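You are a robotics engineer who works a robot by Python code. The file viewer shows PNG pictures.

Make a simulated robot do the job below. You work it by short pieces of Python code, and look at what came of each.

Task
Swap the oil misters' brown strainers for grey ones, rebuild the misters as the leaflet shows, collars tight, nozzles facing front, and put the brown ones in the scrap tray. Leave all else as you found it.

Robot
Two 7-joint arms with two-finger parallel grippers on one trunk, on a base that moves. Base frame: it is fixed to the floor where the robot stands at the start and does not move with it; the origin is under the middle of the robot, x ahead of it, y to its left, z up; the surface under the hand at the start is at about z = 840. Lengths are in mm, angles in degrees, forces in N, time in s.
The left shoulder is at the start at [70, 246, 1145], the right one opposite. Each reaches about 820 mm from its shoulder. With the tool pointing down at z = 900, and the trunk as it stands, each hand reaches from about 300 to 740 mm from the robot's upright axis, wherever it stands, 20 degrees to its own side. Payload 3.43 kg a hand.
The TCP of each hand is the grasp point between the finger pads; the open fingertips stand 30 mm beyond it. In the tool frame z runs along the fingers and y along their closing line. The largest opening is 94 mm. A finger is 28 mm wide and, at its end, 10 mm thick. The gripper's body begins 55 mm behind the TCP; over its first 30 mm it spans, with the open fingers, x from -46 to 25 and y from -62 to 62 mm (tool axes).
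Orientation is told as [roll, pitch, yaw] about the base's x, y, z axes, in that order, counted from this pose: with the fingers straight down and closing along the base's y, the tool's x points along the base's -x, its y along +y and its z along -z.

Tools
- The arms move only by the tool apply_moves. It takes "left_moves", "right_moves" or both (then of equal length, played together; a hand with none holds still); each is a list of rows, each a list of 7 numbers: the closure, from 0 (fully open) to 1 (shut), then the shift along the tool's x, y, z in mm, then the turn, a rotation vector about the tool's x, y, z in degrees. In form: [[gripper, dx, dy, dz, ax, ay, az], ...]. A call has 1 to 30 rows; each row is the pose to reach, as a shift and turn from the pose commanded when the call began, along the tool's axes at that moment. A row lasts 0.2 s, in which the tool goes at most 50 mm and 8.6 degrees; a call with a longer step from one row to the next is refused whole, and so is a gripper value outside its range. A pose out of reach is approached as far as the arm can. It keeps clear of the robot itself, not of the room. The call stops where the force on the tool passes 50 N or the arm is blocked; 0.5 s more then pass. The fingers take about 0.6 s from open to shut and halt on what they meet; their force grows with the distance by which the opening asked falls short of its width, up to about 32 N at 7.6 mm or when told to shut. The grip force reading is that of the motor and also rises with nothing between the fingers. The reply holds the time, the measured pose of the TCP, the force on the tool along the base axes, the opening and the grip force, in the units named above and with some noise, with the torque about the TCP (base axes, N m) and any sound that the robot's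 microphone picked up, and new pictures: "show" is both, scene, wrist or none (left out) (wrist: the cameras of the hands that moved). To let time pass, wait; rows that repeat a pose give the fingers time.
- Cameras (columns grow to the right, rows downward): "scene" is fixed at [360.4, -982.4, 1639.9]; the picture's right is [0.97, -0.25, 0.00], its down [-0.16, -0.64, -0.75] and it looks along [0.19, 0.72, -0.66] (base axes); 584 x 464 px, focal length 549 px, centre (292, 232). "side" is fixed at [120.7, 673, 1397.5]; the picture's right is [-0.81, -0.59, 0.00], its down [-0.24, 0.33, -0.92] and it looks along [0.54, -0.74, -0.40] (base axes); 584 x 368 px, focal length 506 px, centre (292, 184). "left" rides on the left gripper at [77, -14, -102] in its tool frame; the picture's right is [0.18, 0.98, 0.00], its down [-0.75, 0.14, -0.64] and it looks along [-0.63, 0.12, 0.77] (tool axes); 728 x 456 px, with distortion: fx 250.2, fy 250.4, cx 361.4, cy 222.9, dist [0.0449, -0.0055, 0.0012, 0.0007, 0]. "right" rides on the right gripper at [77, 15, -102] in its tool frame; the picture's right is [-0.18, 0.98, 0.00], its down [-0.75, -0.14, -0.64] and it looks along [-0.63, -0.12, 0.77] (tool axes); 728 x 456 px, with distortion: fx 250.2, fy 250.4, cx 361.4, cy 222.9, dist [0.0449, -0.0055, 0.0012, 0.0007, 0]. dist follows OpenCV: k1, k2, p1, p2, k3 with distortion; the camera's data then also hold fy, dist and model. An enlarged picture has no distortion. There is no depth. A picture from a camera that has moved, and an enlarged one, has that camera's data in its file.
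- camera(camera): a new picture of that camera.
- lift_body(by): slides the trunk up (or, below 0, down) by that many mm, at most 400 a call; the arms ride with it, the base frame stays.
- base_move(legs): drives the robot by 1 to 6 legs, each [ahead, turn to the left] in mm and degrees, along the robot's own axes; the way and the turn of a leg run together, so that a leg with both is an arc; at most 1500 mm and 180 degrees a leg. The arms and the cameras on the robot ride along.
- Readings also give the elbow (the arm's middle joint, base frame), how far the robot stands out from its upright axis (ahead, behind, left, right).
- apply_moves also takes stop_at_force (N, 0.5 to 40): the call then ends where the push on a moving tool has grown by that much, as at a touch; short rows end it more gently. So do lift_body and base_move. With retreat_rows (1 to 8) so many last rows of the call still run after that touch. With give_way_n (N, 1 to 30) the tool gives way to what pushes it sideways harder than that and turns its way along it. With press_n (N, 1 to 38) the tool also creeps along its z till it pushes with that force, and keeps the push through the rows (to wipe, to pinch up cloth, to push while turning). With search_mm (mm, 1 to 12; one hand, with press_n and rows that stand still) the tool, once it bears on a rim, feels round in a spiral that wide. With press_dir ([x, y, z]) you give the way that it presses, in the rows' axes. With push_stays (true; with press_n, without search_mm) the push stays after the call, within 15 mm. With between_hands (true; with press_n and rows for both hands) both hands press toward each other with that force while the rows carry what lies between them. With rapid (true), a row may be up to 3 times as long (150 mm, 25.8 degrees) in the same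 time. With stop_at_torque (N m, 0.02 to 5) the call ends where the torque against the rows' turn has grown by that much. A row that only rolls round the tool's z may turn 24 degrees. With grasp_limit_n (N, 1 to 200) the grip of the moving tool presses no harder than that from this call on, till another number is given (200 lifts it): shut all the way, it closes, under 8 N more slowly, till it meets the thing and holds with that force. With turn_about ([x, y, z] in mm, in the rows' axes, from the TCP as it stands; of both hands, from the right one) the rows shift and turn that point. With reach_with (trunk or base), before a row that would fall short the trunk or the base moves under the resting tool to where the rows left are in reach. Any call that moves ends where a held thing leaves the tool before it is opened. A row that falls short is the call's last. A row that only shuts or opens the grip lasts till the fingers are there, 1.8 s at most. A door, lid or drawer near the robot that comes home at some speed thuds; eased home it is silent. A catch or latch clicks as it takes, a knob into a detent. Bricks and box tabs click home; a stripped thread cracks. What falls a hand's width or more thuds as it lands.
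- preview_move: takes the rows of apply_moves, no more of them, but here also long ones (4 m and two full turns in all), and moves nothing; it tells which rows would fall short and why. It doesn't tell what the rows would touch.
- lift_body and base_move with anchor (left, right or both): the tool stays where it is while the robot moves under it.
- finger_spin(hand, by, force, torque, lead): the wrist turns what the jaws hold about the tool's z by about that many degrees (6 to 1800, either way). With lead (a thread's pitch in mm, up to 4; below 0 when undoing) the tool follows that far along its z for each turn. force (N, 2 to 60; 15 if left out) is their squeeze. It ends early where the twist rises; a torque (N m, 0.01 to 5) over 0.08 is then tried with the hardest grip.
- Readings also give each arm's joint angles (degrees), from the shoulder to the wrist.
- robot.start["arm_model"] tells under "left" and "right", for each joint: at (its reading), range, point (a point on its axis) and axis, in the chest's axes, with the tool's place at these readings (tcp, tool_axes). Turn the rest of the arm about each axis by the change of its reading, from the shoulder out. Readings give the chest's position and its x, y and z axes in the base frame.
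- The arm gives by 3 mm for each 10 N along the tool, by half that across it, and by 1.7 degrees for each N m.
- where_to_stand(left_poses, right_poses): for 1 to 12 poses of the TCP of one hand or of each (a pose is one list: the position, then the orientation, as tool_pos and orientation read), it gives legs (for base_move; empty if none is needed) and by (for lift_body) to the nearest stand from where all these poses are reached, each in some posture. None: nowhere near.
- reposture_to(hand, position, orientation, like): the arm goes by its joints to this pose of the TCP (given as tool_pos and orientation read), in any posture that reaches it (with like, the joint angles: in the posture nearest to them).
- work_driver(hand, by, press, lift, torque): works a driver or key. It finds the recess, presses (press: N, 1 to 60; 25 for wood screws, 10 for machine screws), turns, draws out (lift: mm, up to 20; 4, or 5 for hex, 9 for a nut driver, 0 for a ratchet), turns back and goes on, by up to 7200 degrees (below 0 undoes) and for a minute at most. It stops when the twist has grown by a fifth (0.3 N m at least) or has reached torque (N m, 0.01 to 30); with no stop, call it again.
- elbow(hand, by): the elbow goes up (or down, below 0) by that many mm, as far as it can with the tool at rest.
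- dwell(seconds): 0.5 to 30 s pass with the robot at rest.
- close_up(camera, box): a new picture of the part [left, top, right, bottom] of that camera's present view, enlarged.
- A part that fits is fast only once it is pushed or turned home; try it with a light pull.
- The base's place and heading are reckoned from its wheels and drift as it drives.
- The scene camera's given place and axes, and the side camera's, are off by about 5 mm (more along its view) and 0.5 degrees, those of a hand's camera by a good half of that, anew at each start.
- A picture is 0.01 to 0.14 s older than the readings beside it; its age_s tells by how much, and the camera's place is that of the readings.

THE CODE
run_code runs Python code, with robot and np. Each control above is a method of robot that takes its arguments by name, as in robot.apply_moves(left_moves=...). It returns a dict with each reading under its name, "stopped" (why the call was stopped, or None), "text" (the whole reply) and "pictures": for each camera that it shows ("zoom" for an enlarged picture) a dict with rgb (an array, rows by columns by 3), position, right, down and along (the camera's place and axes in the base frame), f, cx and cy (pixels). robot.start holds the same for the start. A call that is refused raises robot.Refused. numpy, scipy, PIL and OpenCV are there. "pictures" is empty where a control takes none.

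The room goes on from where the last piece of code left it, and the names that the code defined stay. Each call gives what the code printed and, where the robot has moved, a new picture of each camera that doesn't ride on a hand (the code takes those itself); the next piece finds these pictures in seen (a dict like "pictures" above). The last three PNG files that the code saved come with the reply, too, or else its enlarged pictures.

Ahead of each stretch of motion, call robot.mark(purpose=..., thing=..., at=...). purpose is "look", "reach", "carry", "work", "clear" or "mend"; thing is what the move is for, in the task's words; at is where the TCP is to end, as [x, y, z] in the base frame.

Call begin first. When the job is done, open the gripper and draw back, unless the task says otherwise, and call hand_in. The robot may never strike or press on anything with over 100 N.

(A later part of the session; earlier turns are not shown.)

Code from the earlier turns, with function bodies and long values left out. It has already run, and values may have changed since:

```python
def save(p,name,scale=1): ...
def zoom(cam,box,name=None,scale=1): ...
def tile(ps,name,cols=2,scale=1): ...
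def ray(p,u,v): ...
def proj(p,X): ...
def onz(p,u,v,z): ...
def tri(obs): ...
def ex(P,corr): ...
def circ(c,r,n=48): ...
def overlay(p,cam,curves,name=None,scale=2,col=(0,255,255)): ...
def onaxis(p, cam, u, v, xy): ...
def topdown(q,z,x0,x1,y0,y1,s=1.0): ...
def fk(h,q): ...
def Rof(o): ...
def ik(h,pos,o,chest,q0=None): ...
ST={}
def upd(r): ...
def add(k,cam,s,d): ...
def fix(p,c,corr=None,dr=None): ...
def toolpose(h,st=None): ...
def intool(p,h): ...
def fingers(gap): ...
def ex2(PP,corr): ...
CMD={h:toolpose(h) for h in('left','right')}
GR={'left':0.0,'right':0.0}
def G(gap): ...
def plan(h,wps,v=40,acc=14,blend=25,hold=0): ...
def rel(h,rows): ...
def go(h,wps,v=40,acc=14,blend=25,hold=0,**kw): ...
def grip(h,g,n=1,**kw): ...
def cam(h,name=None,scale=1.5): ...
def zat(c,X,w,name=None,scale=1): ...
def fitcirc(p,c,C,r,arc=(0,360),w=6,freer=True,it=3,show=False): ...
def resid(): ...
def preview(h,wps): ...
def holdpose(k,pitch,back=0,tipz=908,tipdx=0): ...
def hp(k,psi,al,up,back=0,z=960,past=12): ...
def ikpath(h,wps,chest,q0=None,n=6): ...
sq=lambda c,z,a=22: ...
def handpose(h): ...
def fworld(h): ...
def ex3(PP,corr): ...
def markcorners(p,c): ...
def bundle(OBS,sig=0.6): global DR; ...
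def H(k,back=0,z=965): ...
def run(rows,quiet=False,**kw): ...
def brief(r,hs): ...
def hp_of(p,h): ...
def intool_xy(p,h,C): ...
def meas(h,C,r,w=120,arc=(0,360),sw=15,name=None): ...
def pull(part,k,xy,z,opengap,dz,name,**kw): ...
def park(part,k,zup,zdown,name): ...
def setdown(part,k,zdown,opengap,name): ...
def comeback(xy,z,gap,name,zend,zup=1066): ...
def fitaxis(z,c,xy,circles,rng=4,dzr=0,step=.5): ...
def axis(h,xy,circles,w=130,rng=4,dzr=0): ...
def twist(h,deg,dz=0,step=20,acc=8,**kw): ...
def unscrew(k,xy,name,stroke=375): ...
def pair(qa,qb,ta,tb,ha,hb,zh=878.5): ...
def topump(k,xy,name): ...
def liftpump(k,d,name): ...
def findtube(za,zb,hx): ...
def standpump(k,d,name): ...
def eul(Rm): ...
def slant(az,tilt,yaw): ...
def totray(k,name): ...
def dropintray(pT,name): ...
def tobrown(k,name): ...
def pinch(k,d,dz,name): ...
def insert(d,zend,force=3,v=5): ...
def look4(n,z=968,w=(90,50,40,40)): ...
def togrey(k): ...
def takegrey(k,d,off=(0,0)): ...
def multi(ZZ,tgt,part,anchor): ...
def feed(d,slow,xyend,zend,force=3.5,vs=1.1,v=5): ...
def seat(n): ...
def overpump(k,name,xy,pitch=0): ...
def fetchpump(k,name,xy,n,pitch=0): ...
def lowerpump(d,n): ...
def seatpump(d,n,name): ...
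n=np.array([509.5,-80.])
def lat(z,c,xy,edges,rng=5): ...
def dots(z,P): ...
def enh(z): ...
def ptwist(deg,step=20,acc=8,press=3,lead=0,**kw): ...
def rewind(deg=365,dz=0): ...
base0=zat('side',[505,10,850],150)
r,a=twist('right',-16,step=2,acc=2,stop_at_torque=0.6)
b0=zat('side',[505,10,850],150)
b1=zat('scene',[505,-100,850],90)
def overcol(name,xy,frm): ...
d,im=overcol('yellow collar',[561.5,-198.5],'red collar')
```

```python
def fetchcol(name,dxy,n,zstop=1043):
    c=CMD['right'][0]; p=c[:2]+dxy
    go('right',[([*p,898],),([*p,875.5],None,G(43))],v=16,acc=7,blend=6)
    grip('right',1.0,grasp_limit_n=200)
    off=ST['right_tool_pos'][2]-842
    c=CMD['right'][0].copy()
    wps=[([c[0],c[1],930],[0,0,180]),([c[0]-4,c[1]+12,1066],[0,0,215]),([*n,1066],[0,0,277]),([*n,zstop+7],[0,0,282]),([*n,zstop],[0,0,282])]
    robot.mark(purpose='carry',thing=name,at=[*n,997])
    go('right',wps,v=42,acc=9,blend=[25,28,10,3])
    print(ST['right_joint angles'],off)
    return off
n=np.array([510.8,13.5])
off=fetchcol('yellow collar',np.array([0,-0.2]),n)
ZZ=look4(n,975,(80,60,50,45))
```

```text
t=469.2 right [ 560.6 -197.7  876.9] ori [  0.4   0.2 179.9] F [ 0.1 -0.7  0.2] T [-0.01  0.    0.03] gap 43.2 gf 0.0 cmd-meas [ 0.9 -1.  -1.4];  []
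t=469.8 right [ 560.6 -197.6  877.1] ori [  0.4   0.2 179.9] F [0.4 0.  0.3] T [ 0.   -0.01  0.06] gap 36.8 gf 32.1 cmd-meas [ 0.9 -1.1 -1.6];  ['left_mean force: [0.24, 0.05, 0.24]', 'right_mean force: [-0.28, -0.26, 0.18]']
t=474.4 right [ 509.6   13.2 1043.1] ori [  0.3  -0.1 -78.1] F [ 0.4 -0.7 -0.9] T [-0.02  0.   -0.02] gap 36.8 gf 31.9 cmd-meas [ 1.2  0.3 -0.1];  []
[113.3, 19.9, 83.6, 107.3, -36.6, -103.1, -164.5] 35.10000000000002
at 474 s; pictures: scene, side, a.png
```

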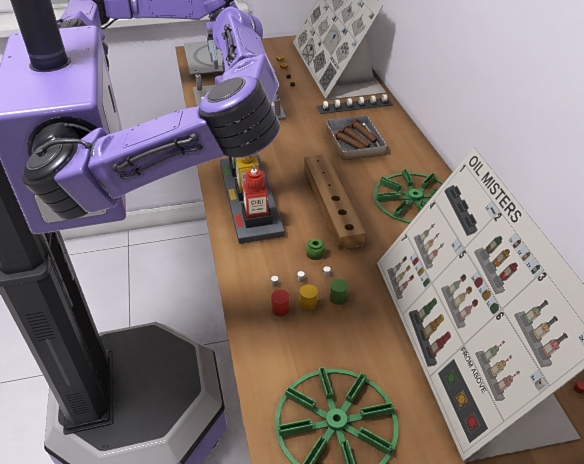

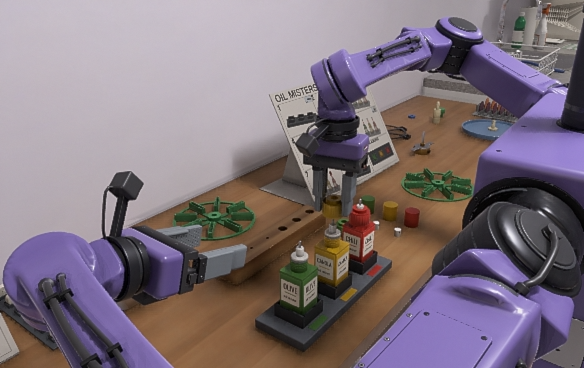

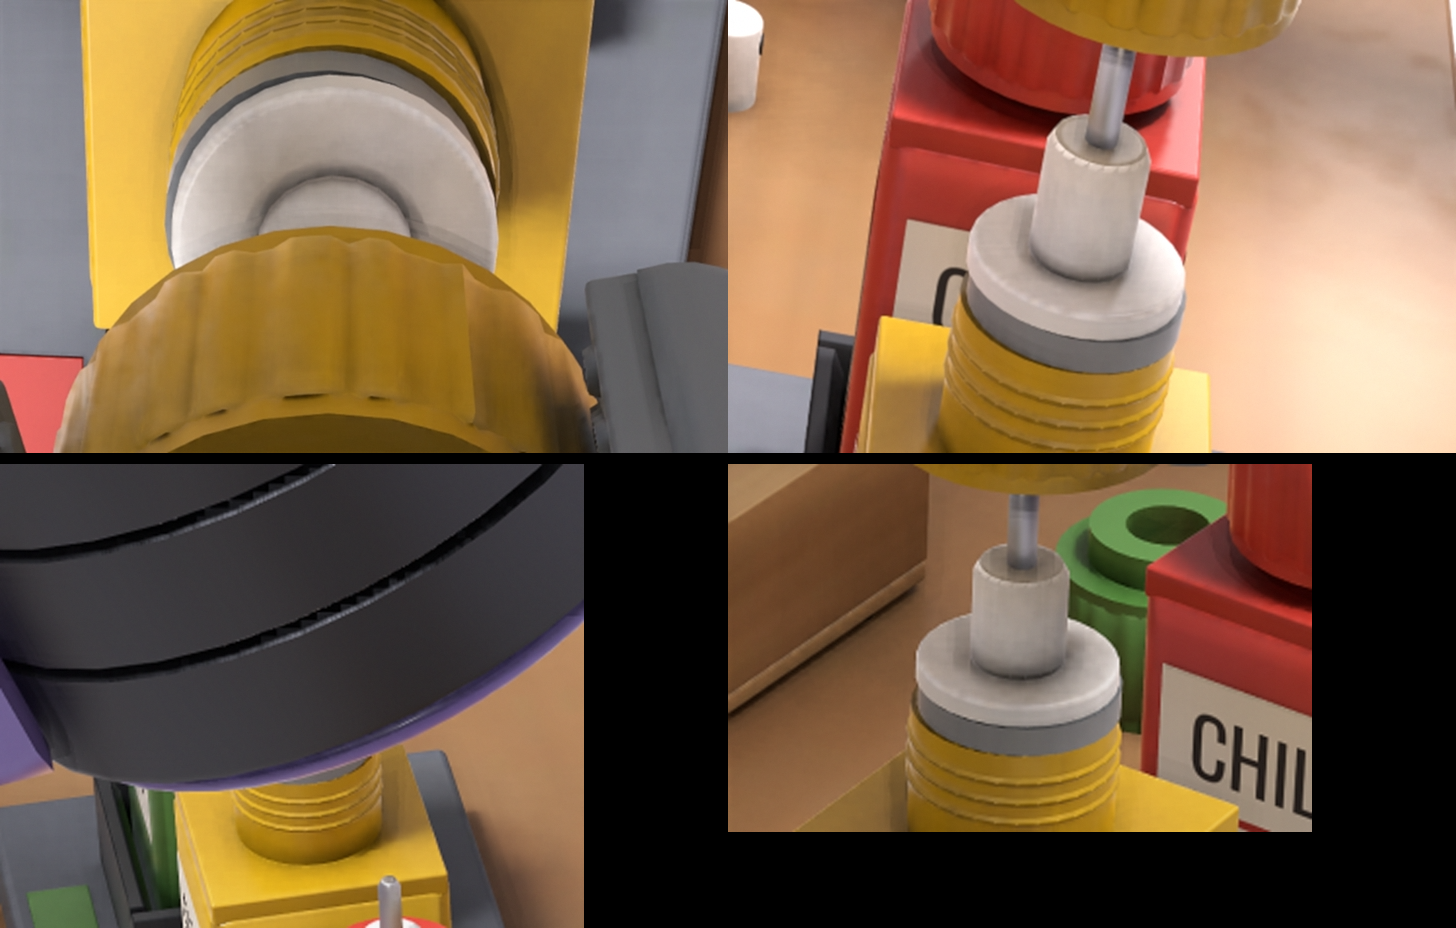

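```python
def colofs(n,off,ztcp):
    z=zat('right',[*n,985],130); t,M=hp_of(z,'right'); zb=t[2]-off; zf=t[2]-(ztcp-974.1)
    res={}; C=[]
    for nm,cs in (('collar',[(zb+32,13.1,(-100,100)),(zb+32,6.9,(-100,100)),(zb+27,18.4,(-50,50))]),('collarb',[(zb,18.7,(-50,50))]),('pump',[(zf-3,13.3,(-85,85)),(zf,6.1,(-60,60))]),('strainer',[(zf-7,13.4,(-70,70))])):
        z_=z if nm!='collar' else zat('right',[*n,zb+25],130)
        t_,_=hp_of(z_,'right'); cs=[(a+t_[2]-t[2],b,c_) for a,b,c_ in cs]
        o,s=fitaxis(z_,'right',t_[:2] if nm!='strainer' else t_[:2]+res['pump'],cs,3 if nm!='strainer' else 1,0); res[nm]=(o-t_)[:2]; print(nm,res[nm],'%.2f'%s)
        if nm!='collar': C+=[circ([o[0],o[1],a],b) for a,b,_ in cs]
        else: ic=overlay(z_,'right',[circ([o[0],o[1],a],b) for a,b,_ in cs],scale=1)
    out=[overlay(z,'right',C,scale=1),ic]; zb=ztcp-off-2
    A=[];b=[]
    for c,dz,w in (('left',-3,85),('side',-1,60)):
        z=zat(c,[*n,(zb+972)/2+3],w)
        o1,u,P1=lat(z,c,n,[(-1,13.3,969.5+dz,972+dz),(1,13.3,969.5+dz,972+dz)])
        o2,u,P2=lat(z,c,n,[(-1,18.7,zb+.5+dz,zb+3+dz),(1,18.7,zb+.5+dz,zb+3+dz)])
        o3,u,P3=lat(z,c,n,[(-1,13.7,948+dz,953+dz),(1,13.7,948+dz,953+dz)])
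        print(c,u,'pump %.1f collar %.1f neck %.1f'%(o1,o2,o3)); out.append(dots(z,[P1,P2,P3])); A.append(u); b.append(o1-o2)
    print('fixed cams: pump-collar',np.linalg.solve(np.array(A),np.array(b)),b,' hand cam',res['pump']-res['collar'])
    tile(out,'a.png'); return res
res=colofs(n,off,1043.1)
```

```text
collar [0.2 1.7] 0.76
collarb [ 0.3 -0.6] 1.21
pump [ 0.6 -0.3] 1.12
strainer [0.4 0.4] 1.21
left [-0.99  0.11] pump -0.8 collar 3.8 neck -0.6
side [-0.86 -0.5 ] pump -0.1 collar 2.8 neck -5.0
fixed cams: pump-collar [ 4.43 -1.85] [np.float64(-4.599999999999984), np.float64(-2.8999999999999897)]  hand cam [ 0.4 -2. ]
at 474 s; pictures: a.png
```

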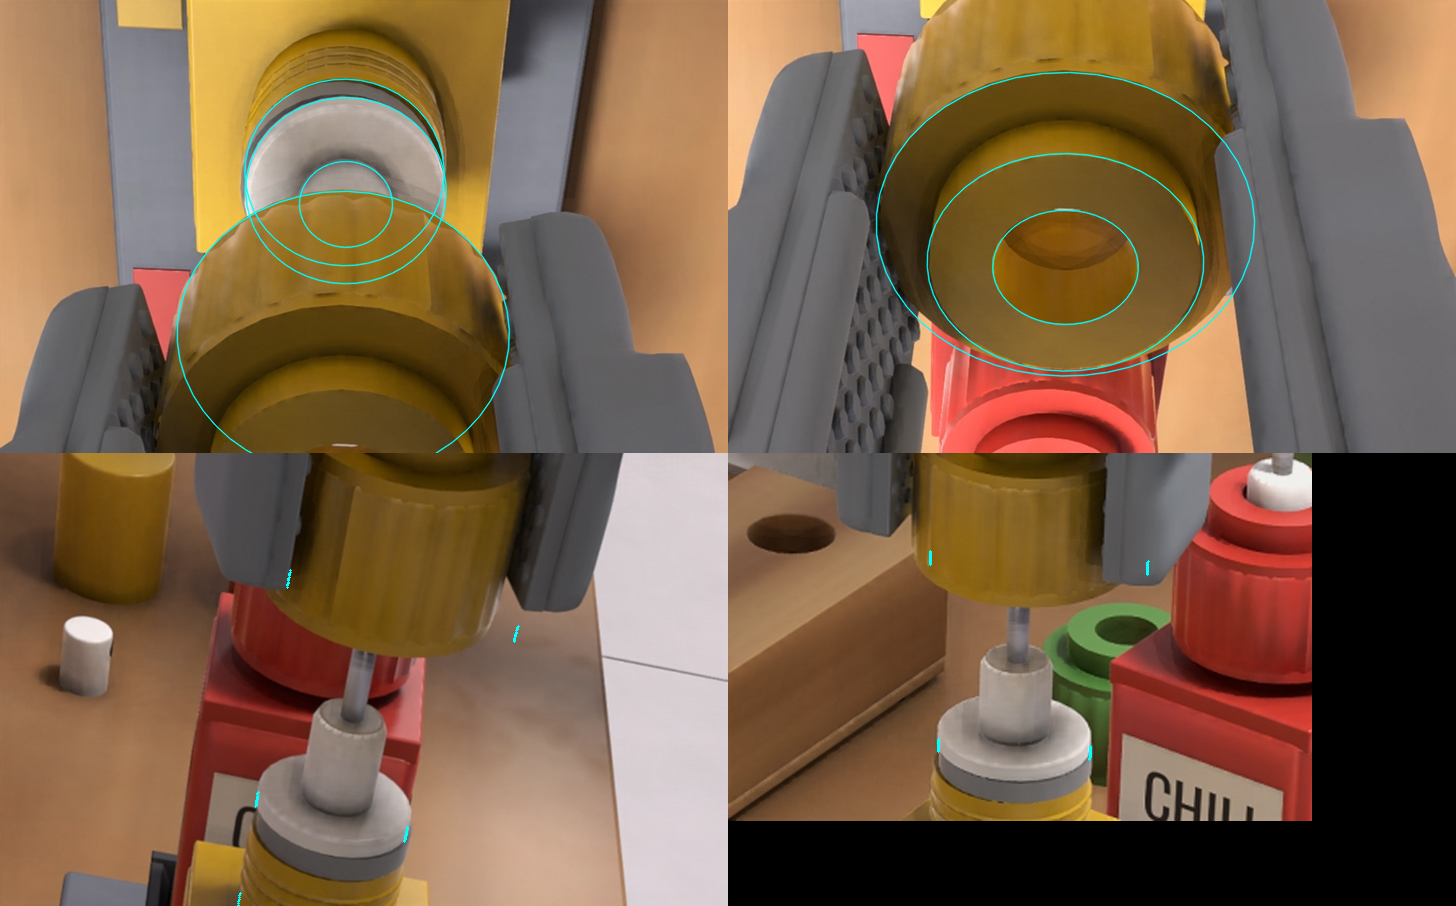

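```python
def dropcol(e,off,force=4):
    c,Rm=CMD['right']; e=np.array([*e,0.]); zc=974.1+off
    rows=plan('right',[(c+e+[0,0,-6],),([*(c+e)[:2],zc+3],)],v=5,acc=3,blend=2)
    z=zc+3
    while z>zc-16: z-=1.8; rows.append((np.array([*(c+e)[:2],z]),Rm,1.))
    r=run({'right':rows},stop_at_force=force); print('collar bottom at',ST['right_tool_pos'][2]-off-2)
    return r
r=dropcol([0.5,-0.6],off)
ZZ=look4(n,975,(150,75,50,55))
```

```text
t=477.6 right [ 511.2   14.3 1008.1] ori [  0.4  -0.1 -78.2] F [-0.1 -0.1  0.8] T [0.04 0.01 0.  ] gap 36.8 gf 31.8 cmd-meas [ 0.1 -1.4  0. ];  ["stopped in row 14 (right hand): the force on the tool changed by as much as was asked; the commanded pose now lies on the row's line, as far along as "]
collar bottom at 971.0
at 478 s; pictures: scene, side, a.png
```

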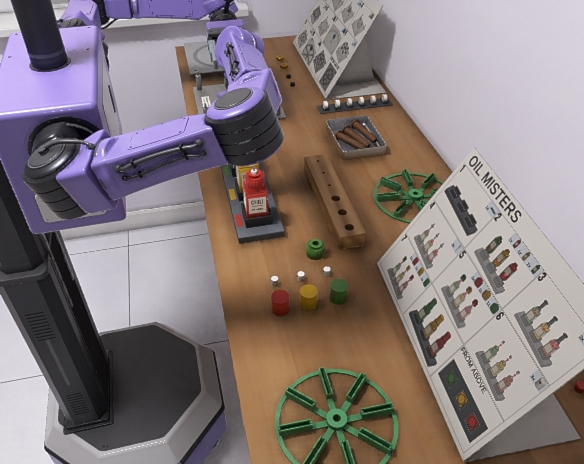

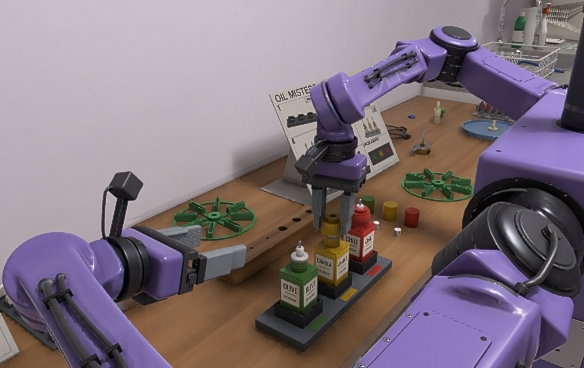

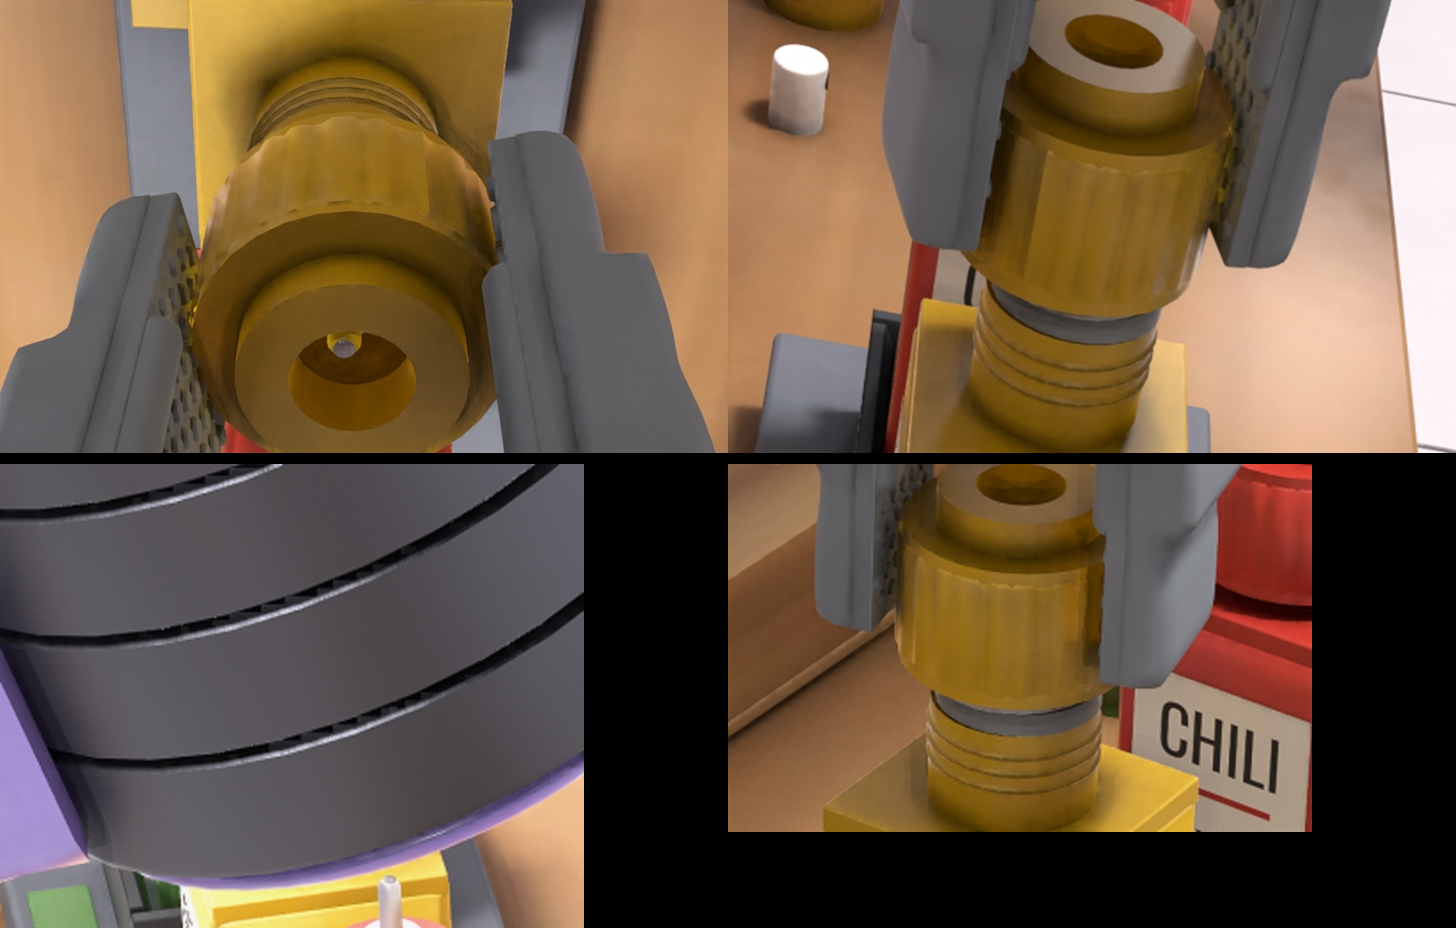

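```python
def shiftdown(e,zend,force=4.5,up=0.6):
    c,Rm=CMD['right']; e=np.array([*e,0.])
    rows=[(c+e*.5+[0,0,up],Rm,GR['right']),(c+e+[0,0,up],Rm,GR['right']),(c+e+[0,0,0],Rm,GR['right'])]
    z=0
    while c[2]+z>zend: z-=1.3 if z>-6 else 2.; rows.append((c+e+[0,0,z],Rm,GR['right']))
    return run({'right':rows},stop_at_force=force)
r=shiftdown([-1.1,-1.5],991); print(ST['right_tool_pos'][2]-off-2)
ZZ=look4(n,975,(150,75,50,55))
```

```text
t=479.1 right [ 510.4   13.5 1008.3] ori [  0.4  -0.1 -78.2] F [ 0.5  1.  -0.1] T [ 0.    0.01 -0.01] gap 36.8 gf 32.0 cmd-meas [ 0.8 -0.7 -0.1];  ["stopped in row 5 (right hand): the force on the tool changed by as much as was asked; the commanded pose now lies on the row's line, as far along as t"]
971.1999999999999
at 479 s; pictures: scene, side, a.png
```

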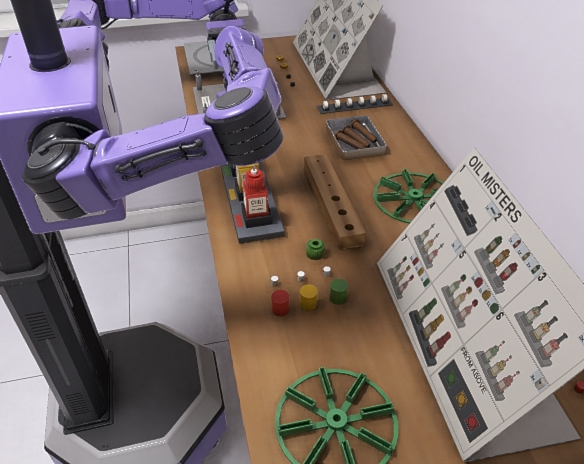

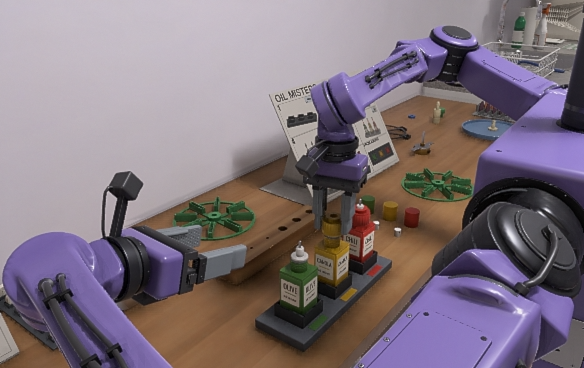

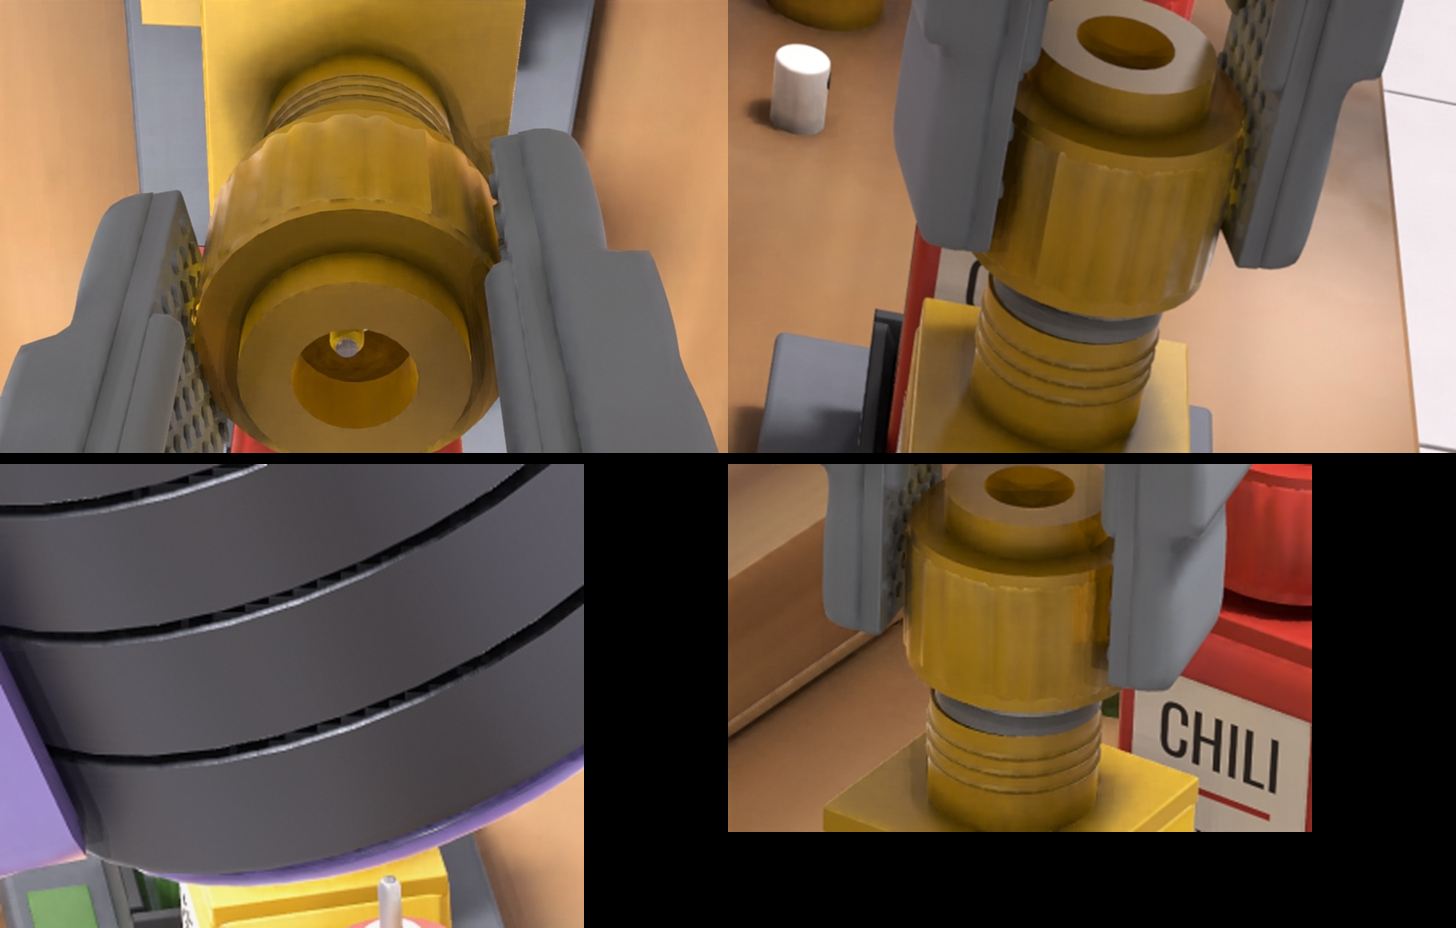

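```python
zl=zat('left',[*n,967],40); zd=zat('side',[*n,969],28); zr=zat('right',[*n,1001],70)
zb=1008.2-off-2
out=[]
for c,dz,w in (('left',-3,90),('side',-1,62)):
    z=zat(c,[*n,976],w)
    o1,u,P1=lat(z,c,n,[(-1,13.7,948+dz,953+dz),(1,13.7,948+dz,953+dz)],2.5)
    o2,u,P2=lat(z,c,n,[(-1,13.4,965.5+dz,968+dz),(1,13.4,965.5+dz,968+dz)],2.5)
    o3,u,P3=lat(z,c,n,[(-1,13.1,zb+27.5+dz,zb+31+dz)]+([(1,13.1,zb+27.5+dz,zb+31+dz)] if c=='left' else []),2.5)
    print(c,u,'neck %.1f strainer %.1f boss %.1f'%(o1,o2,o3)); zz_=dict(z); zz_['rgb']=enh(z); out.append(dots(zz_,[P1,P2,P3]))
tile([enh(zl),enh(zd)]+out,'a.png'); tile([enh(zr)],'b.png')
```

```text
left [-0.99  0.11] neck -0.5 strainer -0.6 boss 0.9
side [-0.86 -0.5 ] neck -0.2 strainer 0.2 boss 0.5
at 479 s; pictures: a.png, b.png
```

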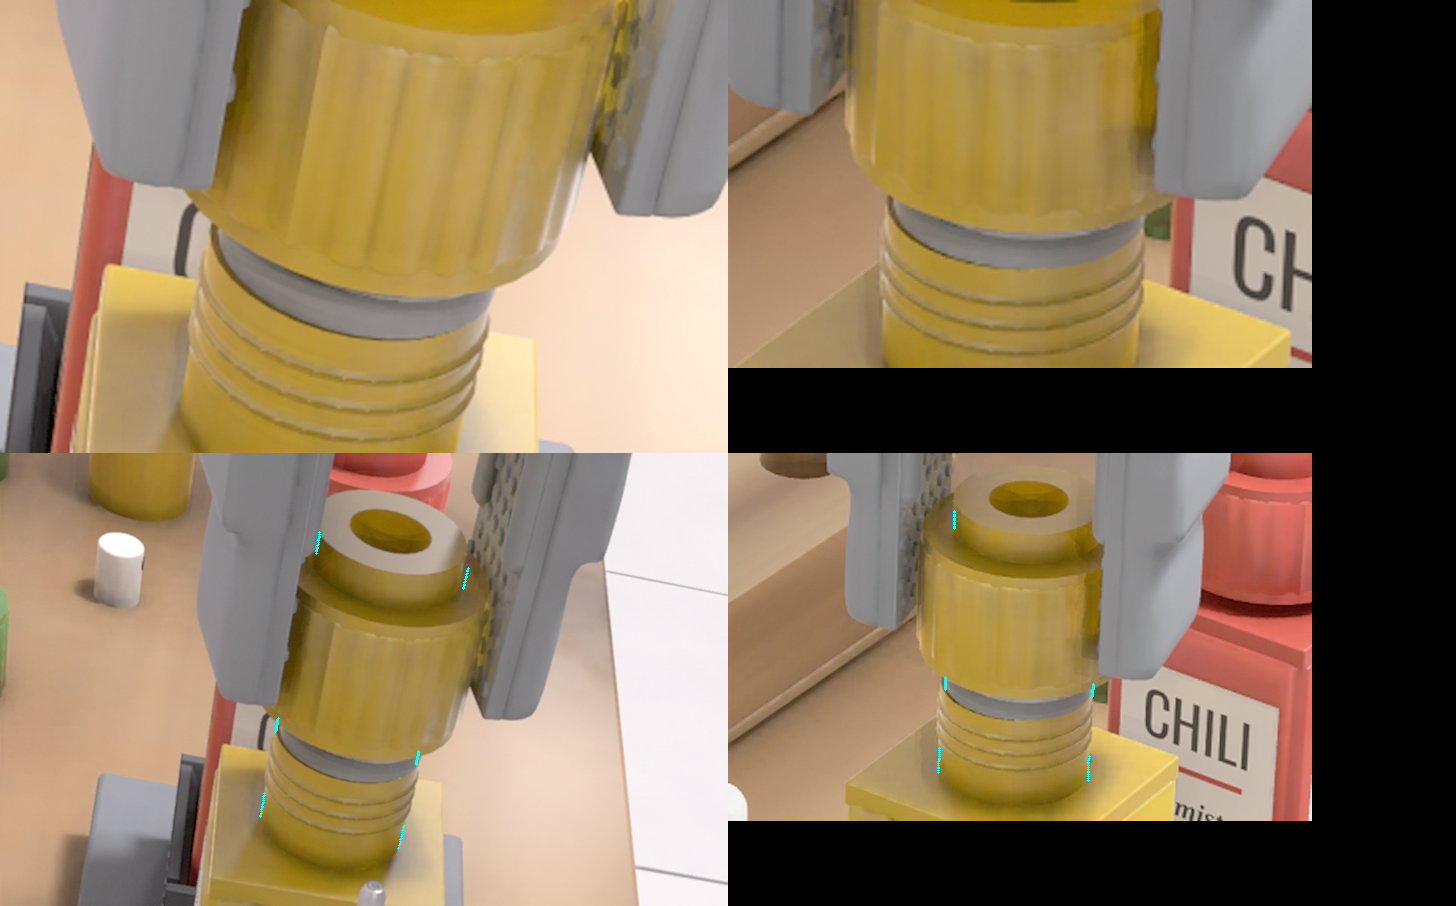

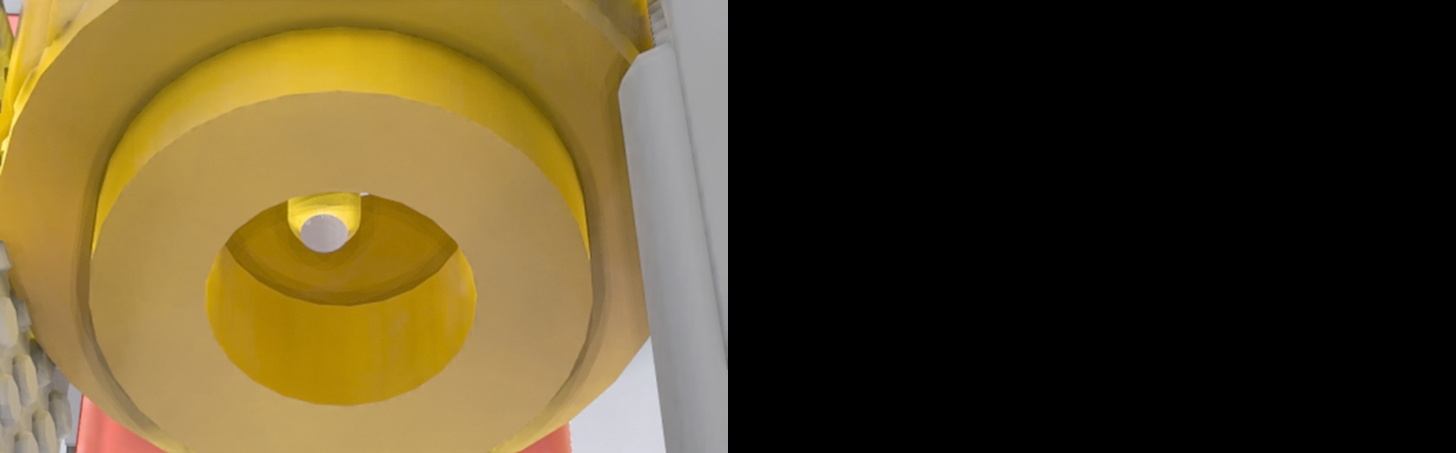

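```python
c,Rm=CMD['right']; e=np.array([-0.9,1.2,0]); b=np.array([1.1,-0.2,0])
P=[c+[0,0,1.6],c+e*.7+[0,0,2.0],c+e+[0,0,1.6],c+e+[0,0,.6],c+e+[0,0,-.5],c+e+[0,0,-1.5],c+e+[0,0,-2.0],c+(e+b)/2+[0,0,-2.2],c+b+[0,0,-2.4]]
z=-2.4
while c[2]+z>991: z-=1.3 if z>-8 else 2; P.append(c+b+[0,0,z])
r=run({'right':[(p,Rm,1.) for p in P]},stop_at_force=4.5); print(ST['right_tool_pos'][2]-off-2)
ZZ=look4(n,975,(150,75,50,55))
```

```text
t=481.4 right [ 508.1   12.8 1009.1] ori [  0.4  -0.1 -78.2] F [0.5 0.3 2.4] T [-0.03  0.    0.01] gap 36.8 gf 32.0 cmd-meas [2.2 1.2 0. ];  ["stopped in row 9 (right hand): the force on the tool changed by as much as was asked; the commanded pose now lies on the row's line, as far along as t"]
972.0
at 481 s; pictures: scene, side, a.png
```

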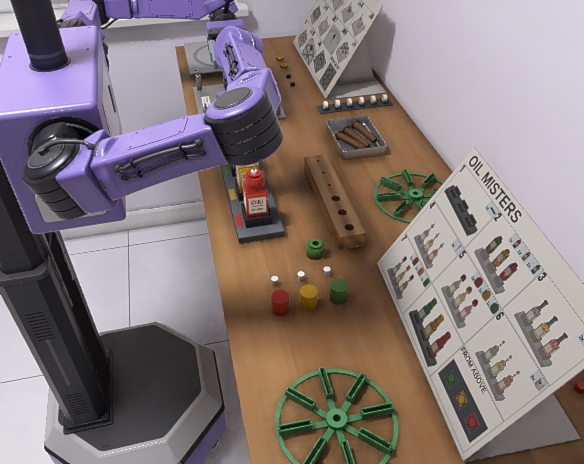

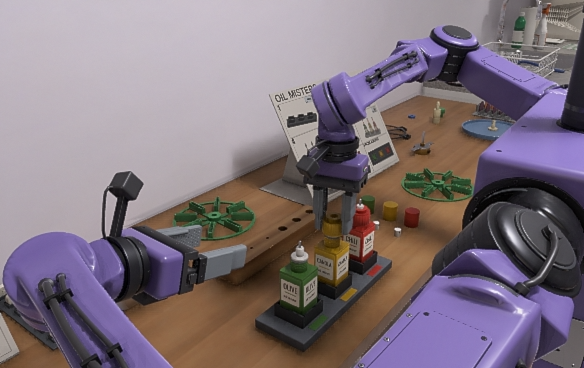

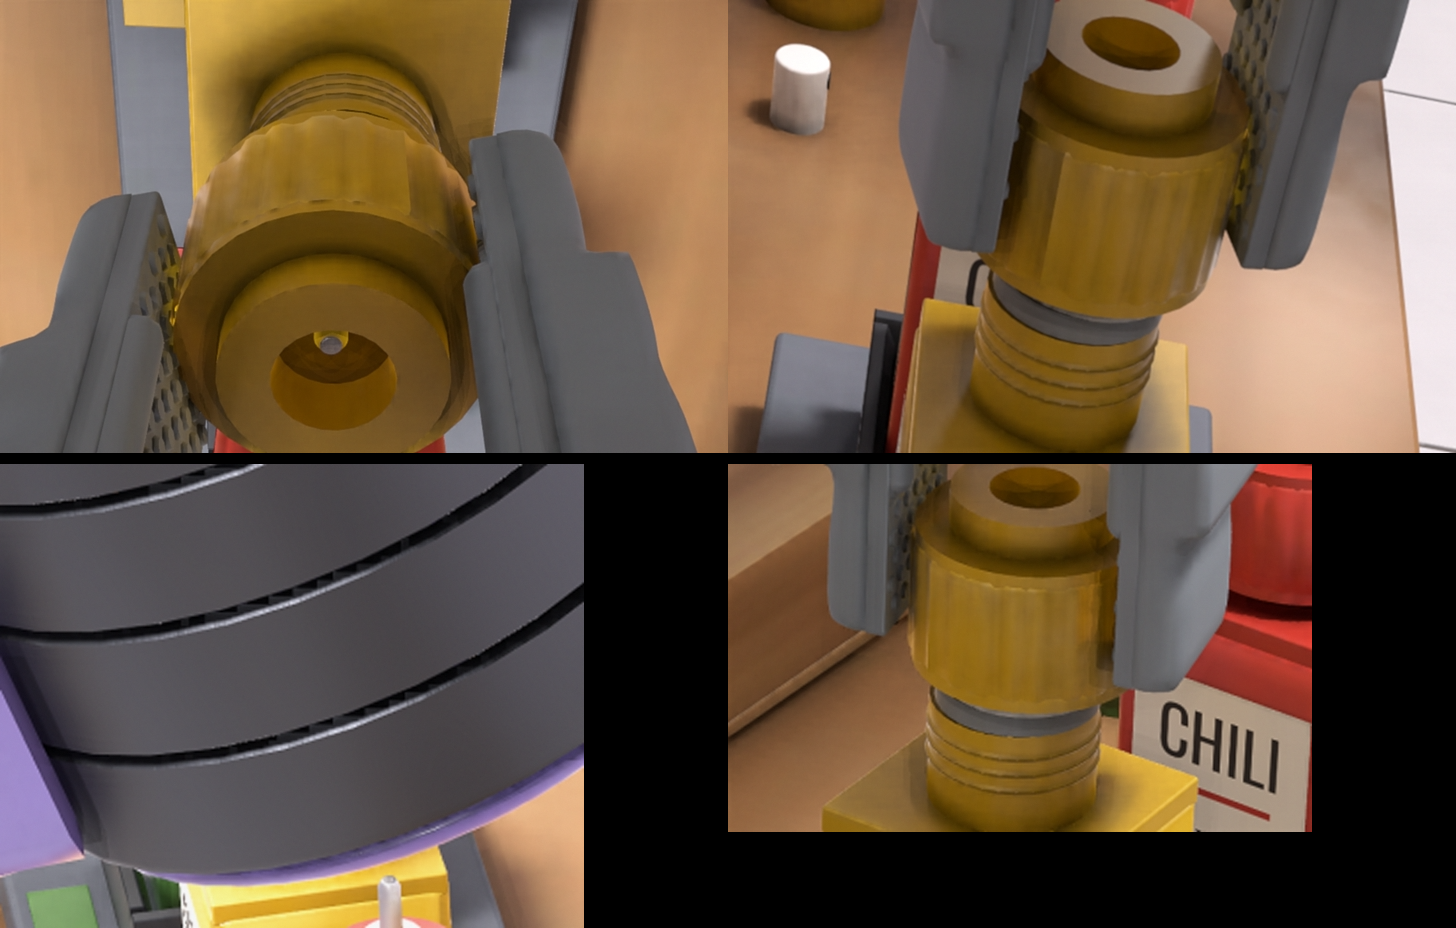

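```python
r=robot.camera(camera='right'); print([k for k in r if k!='pictures'])
if 'right_ft_torque' in r:
    S=[robot.camera(camera='right') for i in range(20)]
    print(S[0]['time_s'],S[-1]['time_s'])
    for k in ('right_ft_torque','right_force','right_tool_pos'): print(k,np.mean([s[k] for s in S],0),np.std([s[k] for s in S],0))
```

```text
['stopped', 'text', 'taken']
at 481 s; pictures: none, as the robot has not moved
```

```python
S=[robot.dwell(seconds=0.5) for i in range(6)]
print([k for k in S[0] if 'right' in k])
for k in ('right_ft_torque','right_force','right_mean force','right_tool_pos'):
    if k in S[0]: print(k,np.mean([s[k] for s in S],0).round(3),np.std([s[k] for s in S],0).round(3))
```

```text
['right_tool_pos', 'right_orientation', 'right_force', 'right_mean force', 'right_ft_torque', 'right_finger_gap', 'right_finger_force', 'right_joint angles', 'right_elbow']
right_ft_torque [0.03 0.01 0.  ] [0.01 0.01 0.02]
right_force [ 0.03 -0.58  2.72] [0.27 0.42 0.25]
right_mean force [ 0.03 -0.43  2.83] [0.06 0.28 0.23]
right_tool_pos [ 508.1   12.9 1009.1] [0. 0. 0.]
at 484 s; pictures: scene, side
```

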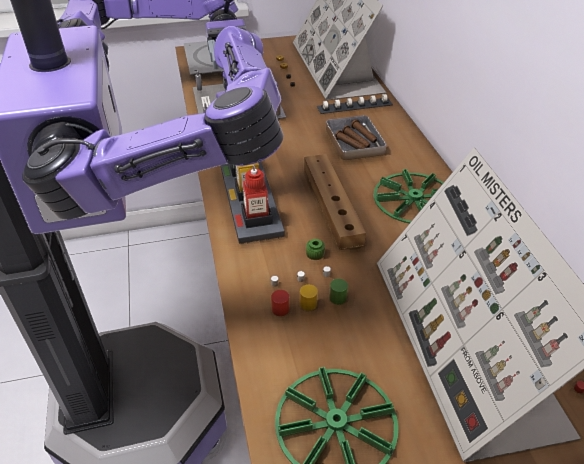

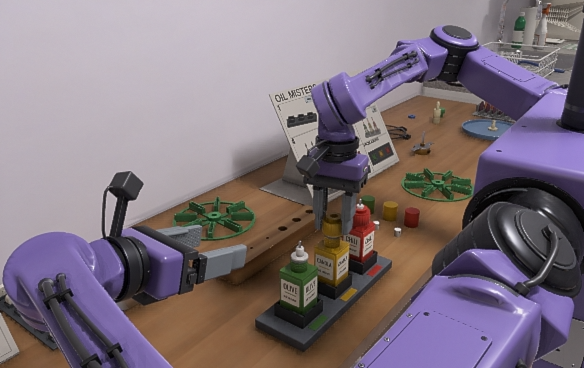

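```python
c,Rm=CMD['right']; e=np.array([-0.6,2.0,0])
P=[c+[0,0.3,1.4],c+e*.8+[0,0,1.8],c+e+[0,0,1.6],c+e+[0,0,.6],c+e+[0,0,-.5],c+e+[0,0,-1.6],c+e+[0,0,-2.6],c+e+[0,0,-3.4]]
r=run({'right':[(p,Rm,1.) for p in P]},stop_at_force=6.5); print(ST['right_tool_pos'][2]-off-2)
ZZ=look4(n,975,(150,75,50,55))
```

```text
t=486.3 right [ 508.1   14.6 1005.6] ori [  0.3  -0.1 -78. ] F [ 0.9 -0.3  4.7] T [-0.03 -0.05  0.01] gap 36.8 gf 31.8 cmd-meas [1.6 1.4 0.1];  []
968.5
at 486 s; pictures: scene, side, a.png
```

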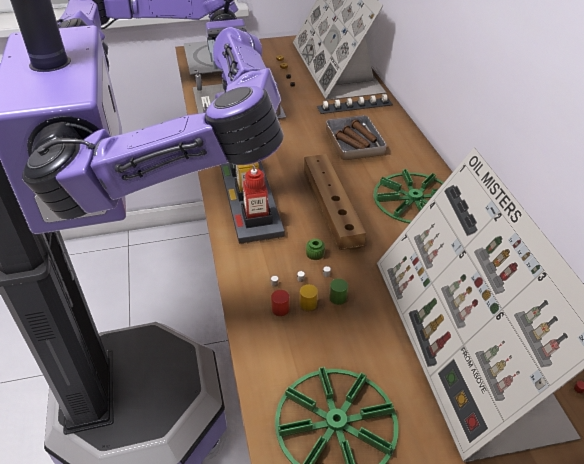

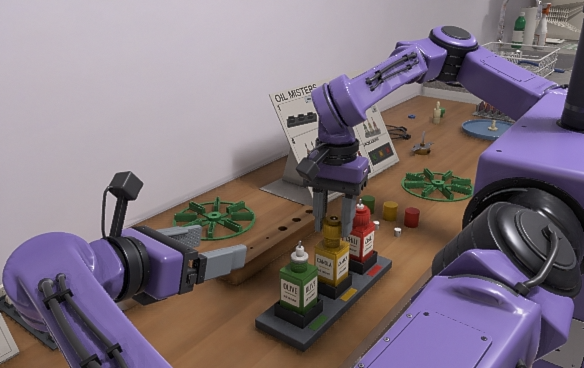

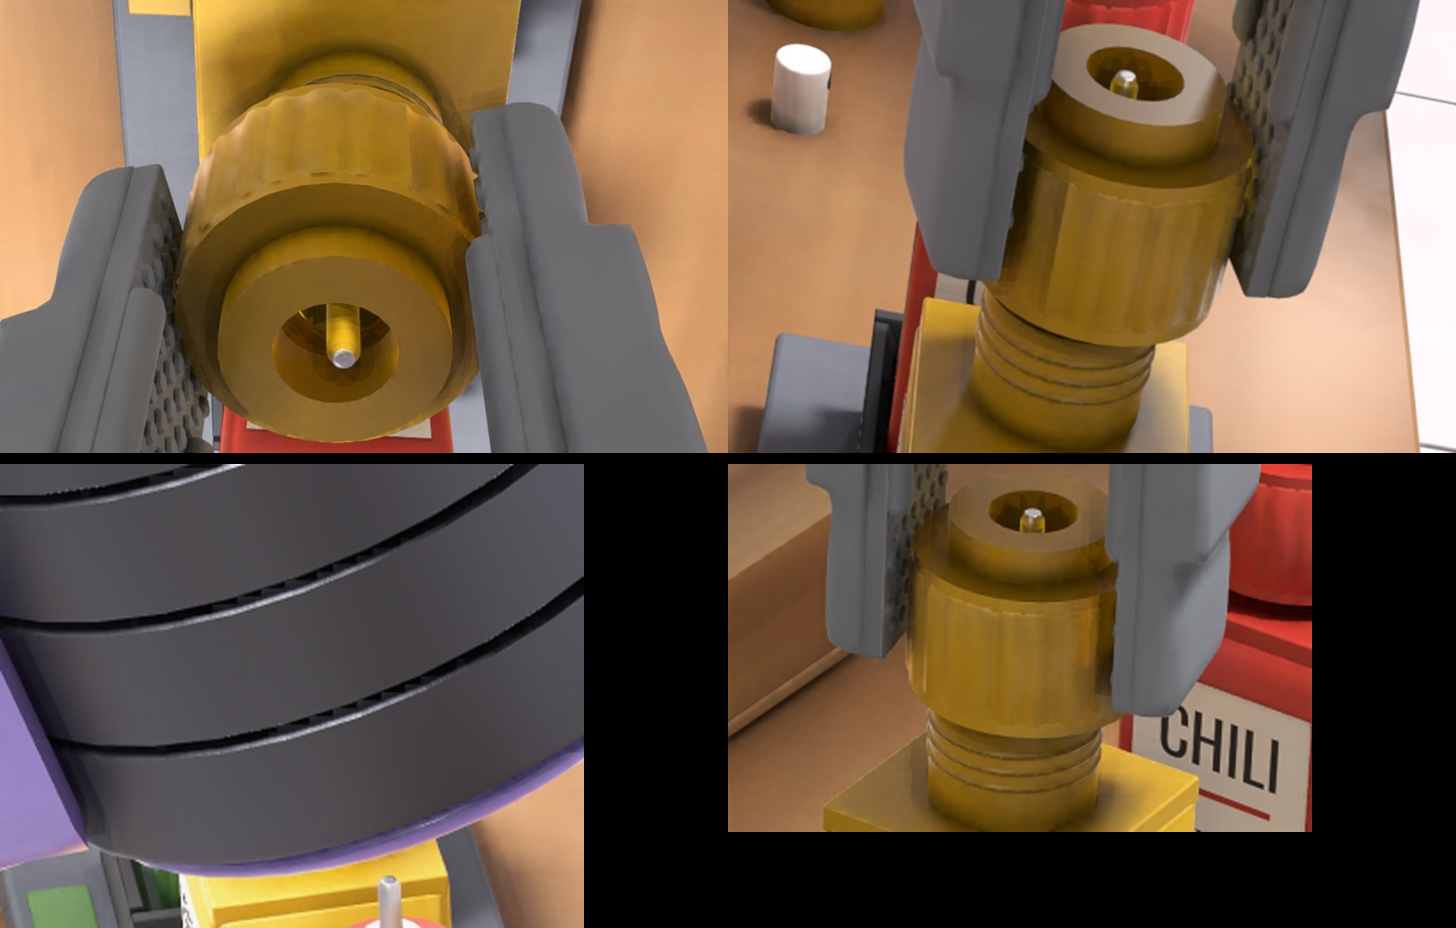

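```python
r=shiftdown([1.2,-3.0],991,force=7,up=1.3); print(ST['right_tool_pos'][2]-off-2)
ZZ=look4(n,975,(150,75,50,55))
```

```text
t=488.5 right [ 509.9   11.1 1002.5] ori [  0.4  -0.2 -78. ] F [0.1 0.6 0.6] T [0.01 0.01 0.  ] gap 36.8 gf 32.3 cmd-meas [ 1.   1.9 -0. ];  ["stopped in row 9 (right hand): the force on the tool changed by as much as was asked; the commanded pose now lies on the row's line, as far along as t"]
965.4
at 489 s; pictures: scene, side, a.png
```

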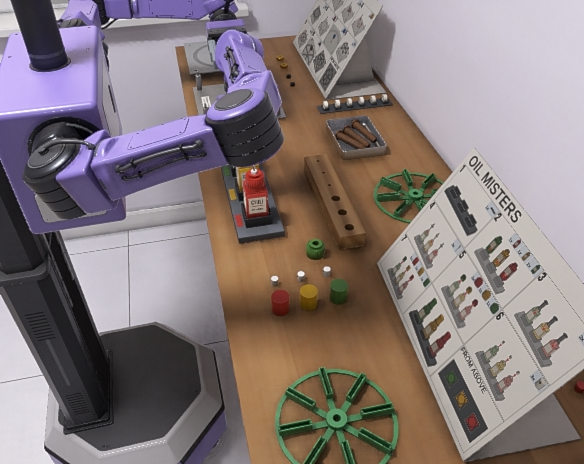

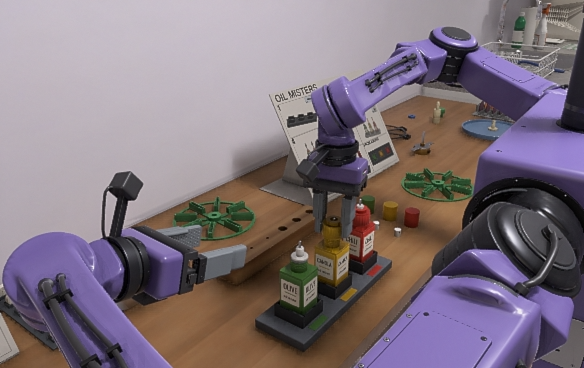

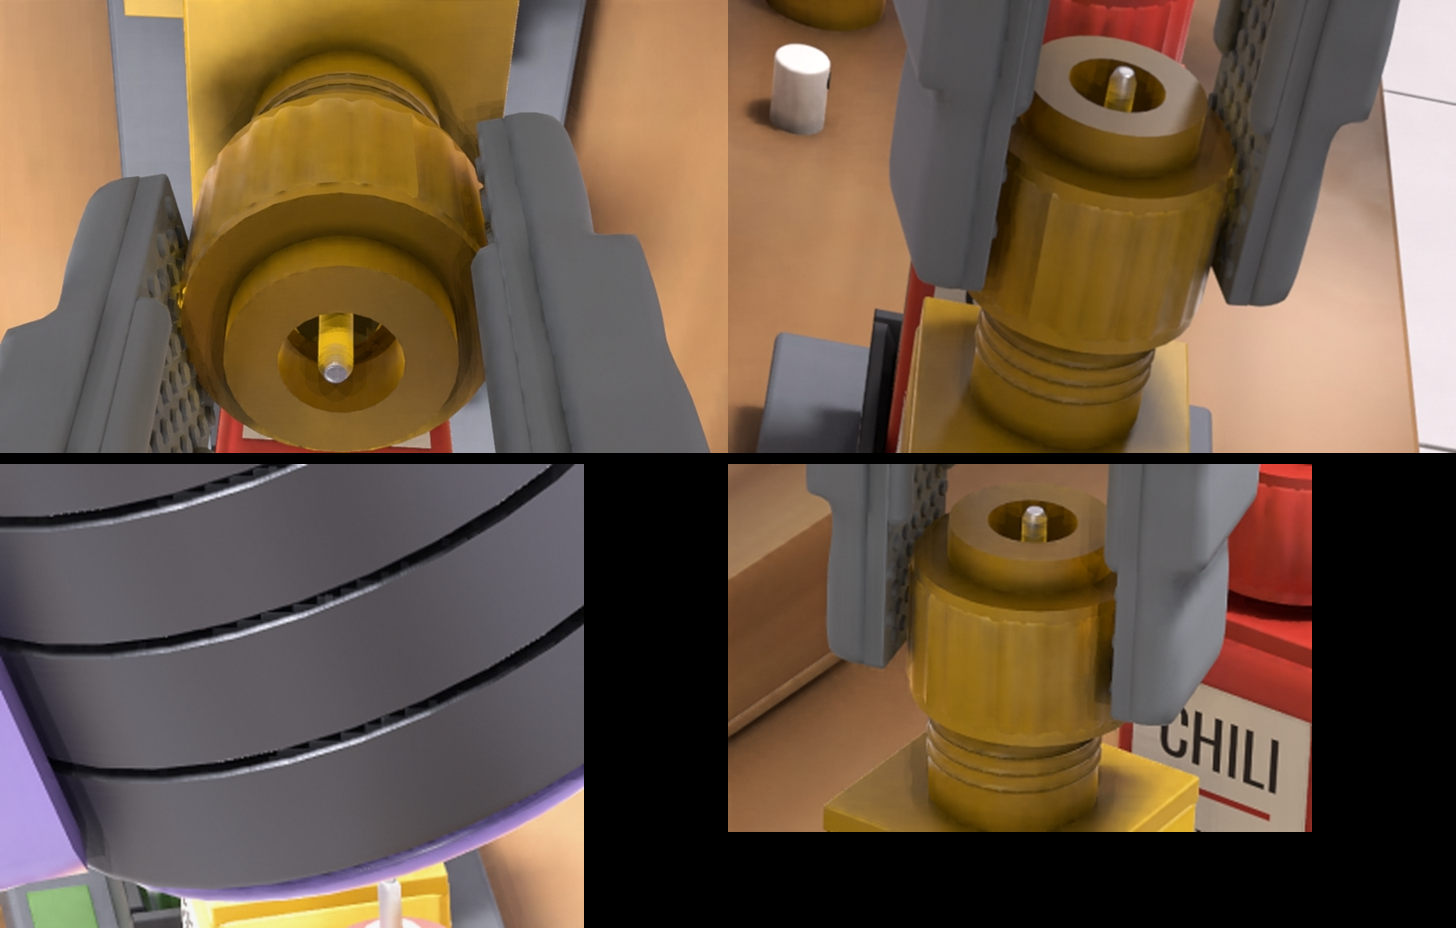

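```python
r=shiftdown([0.9,1.9],991,force=5,up=0.9); print(ST['right_tool_pos'][2]-off-2)
ZZ=look4(n,975,(150,75,50,55))
```

```text
t=491.0 right [509.8  14.7 996.4] ori [  0.3  -0.2 -77.9] F [ 0.1 -0.8 -0.3] T [ 0.02 -0.02  0.  ] gap 36.8 gf 31.9 cmd-meas [2.  0.2 0. ];  ["stopped in row 10 (right hand): the force on the tool changed by as much as was asked; the commanded pose now lies on the row's line, as far along as "]
959.3
at 491 s; pictures: scene, side, a.png
```

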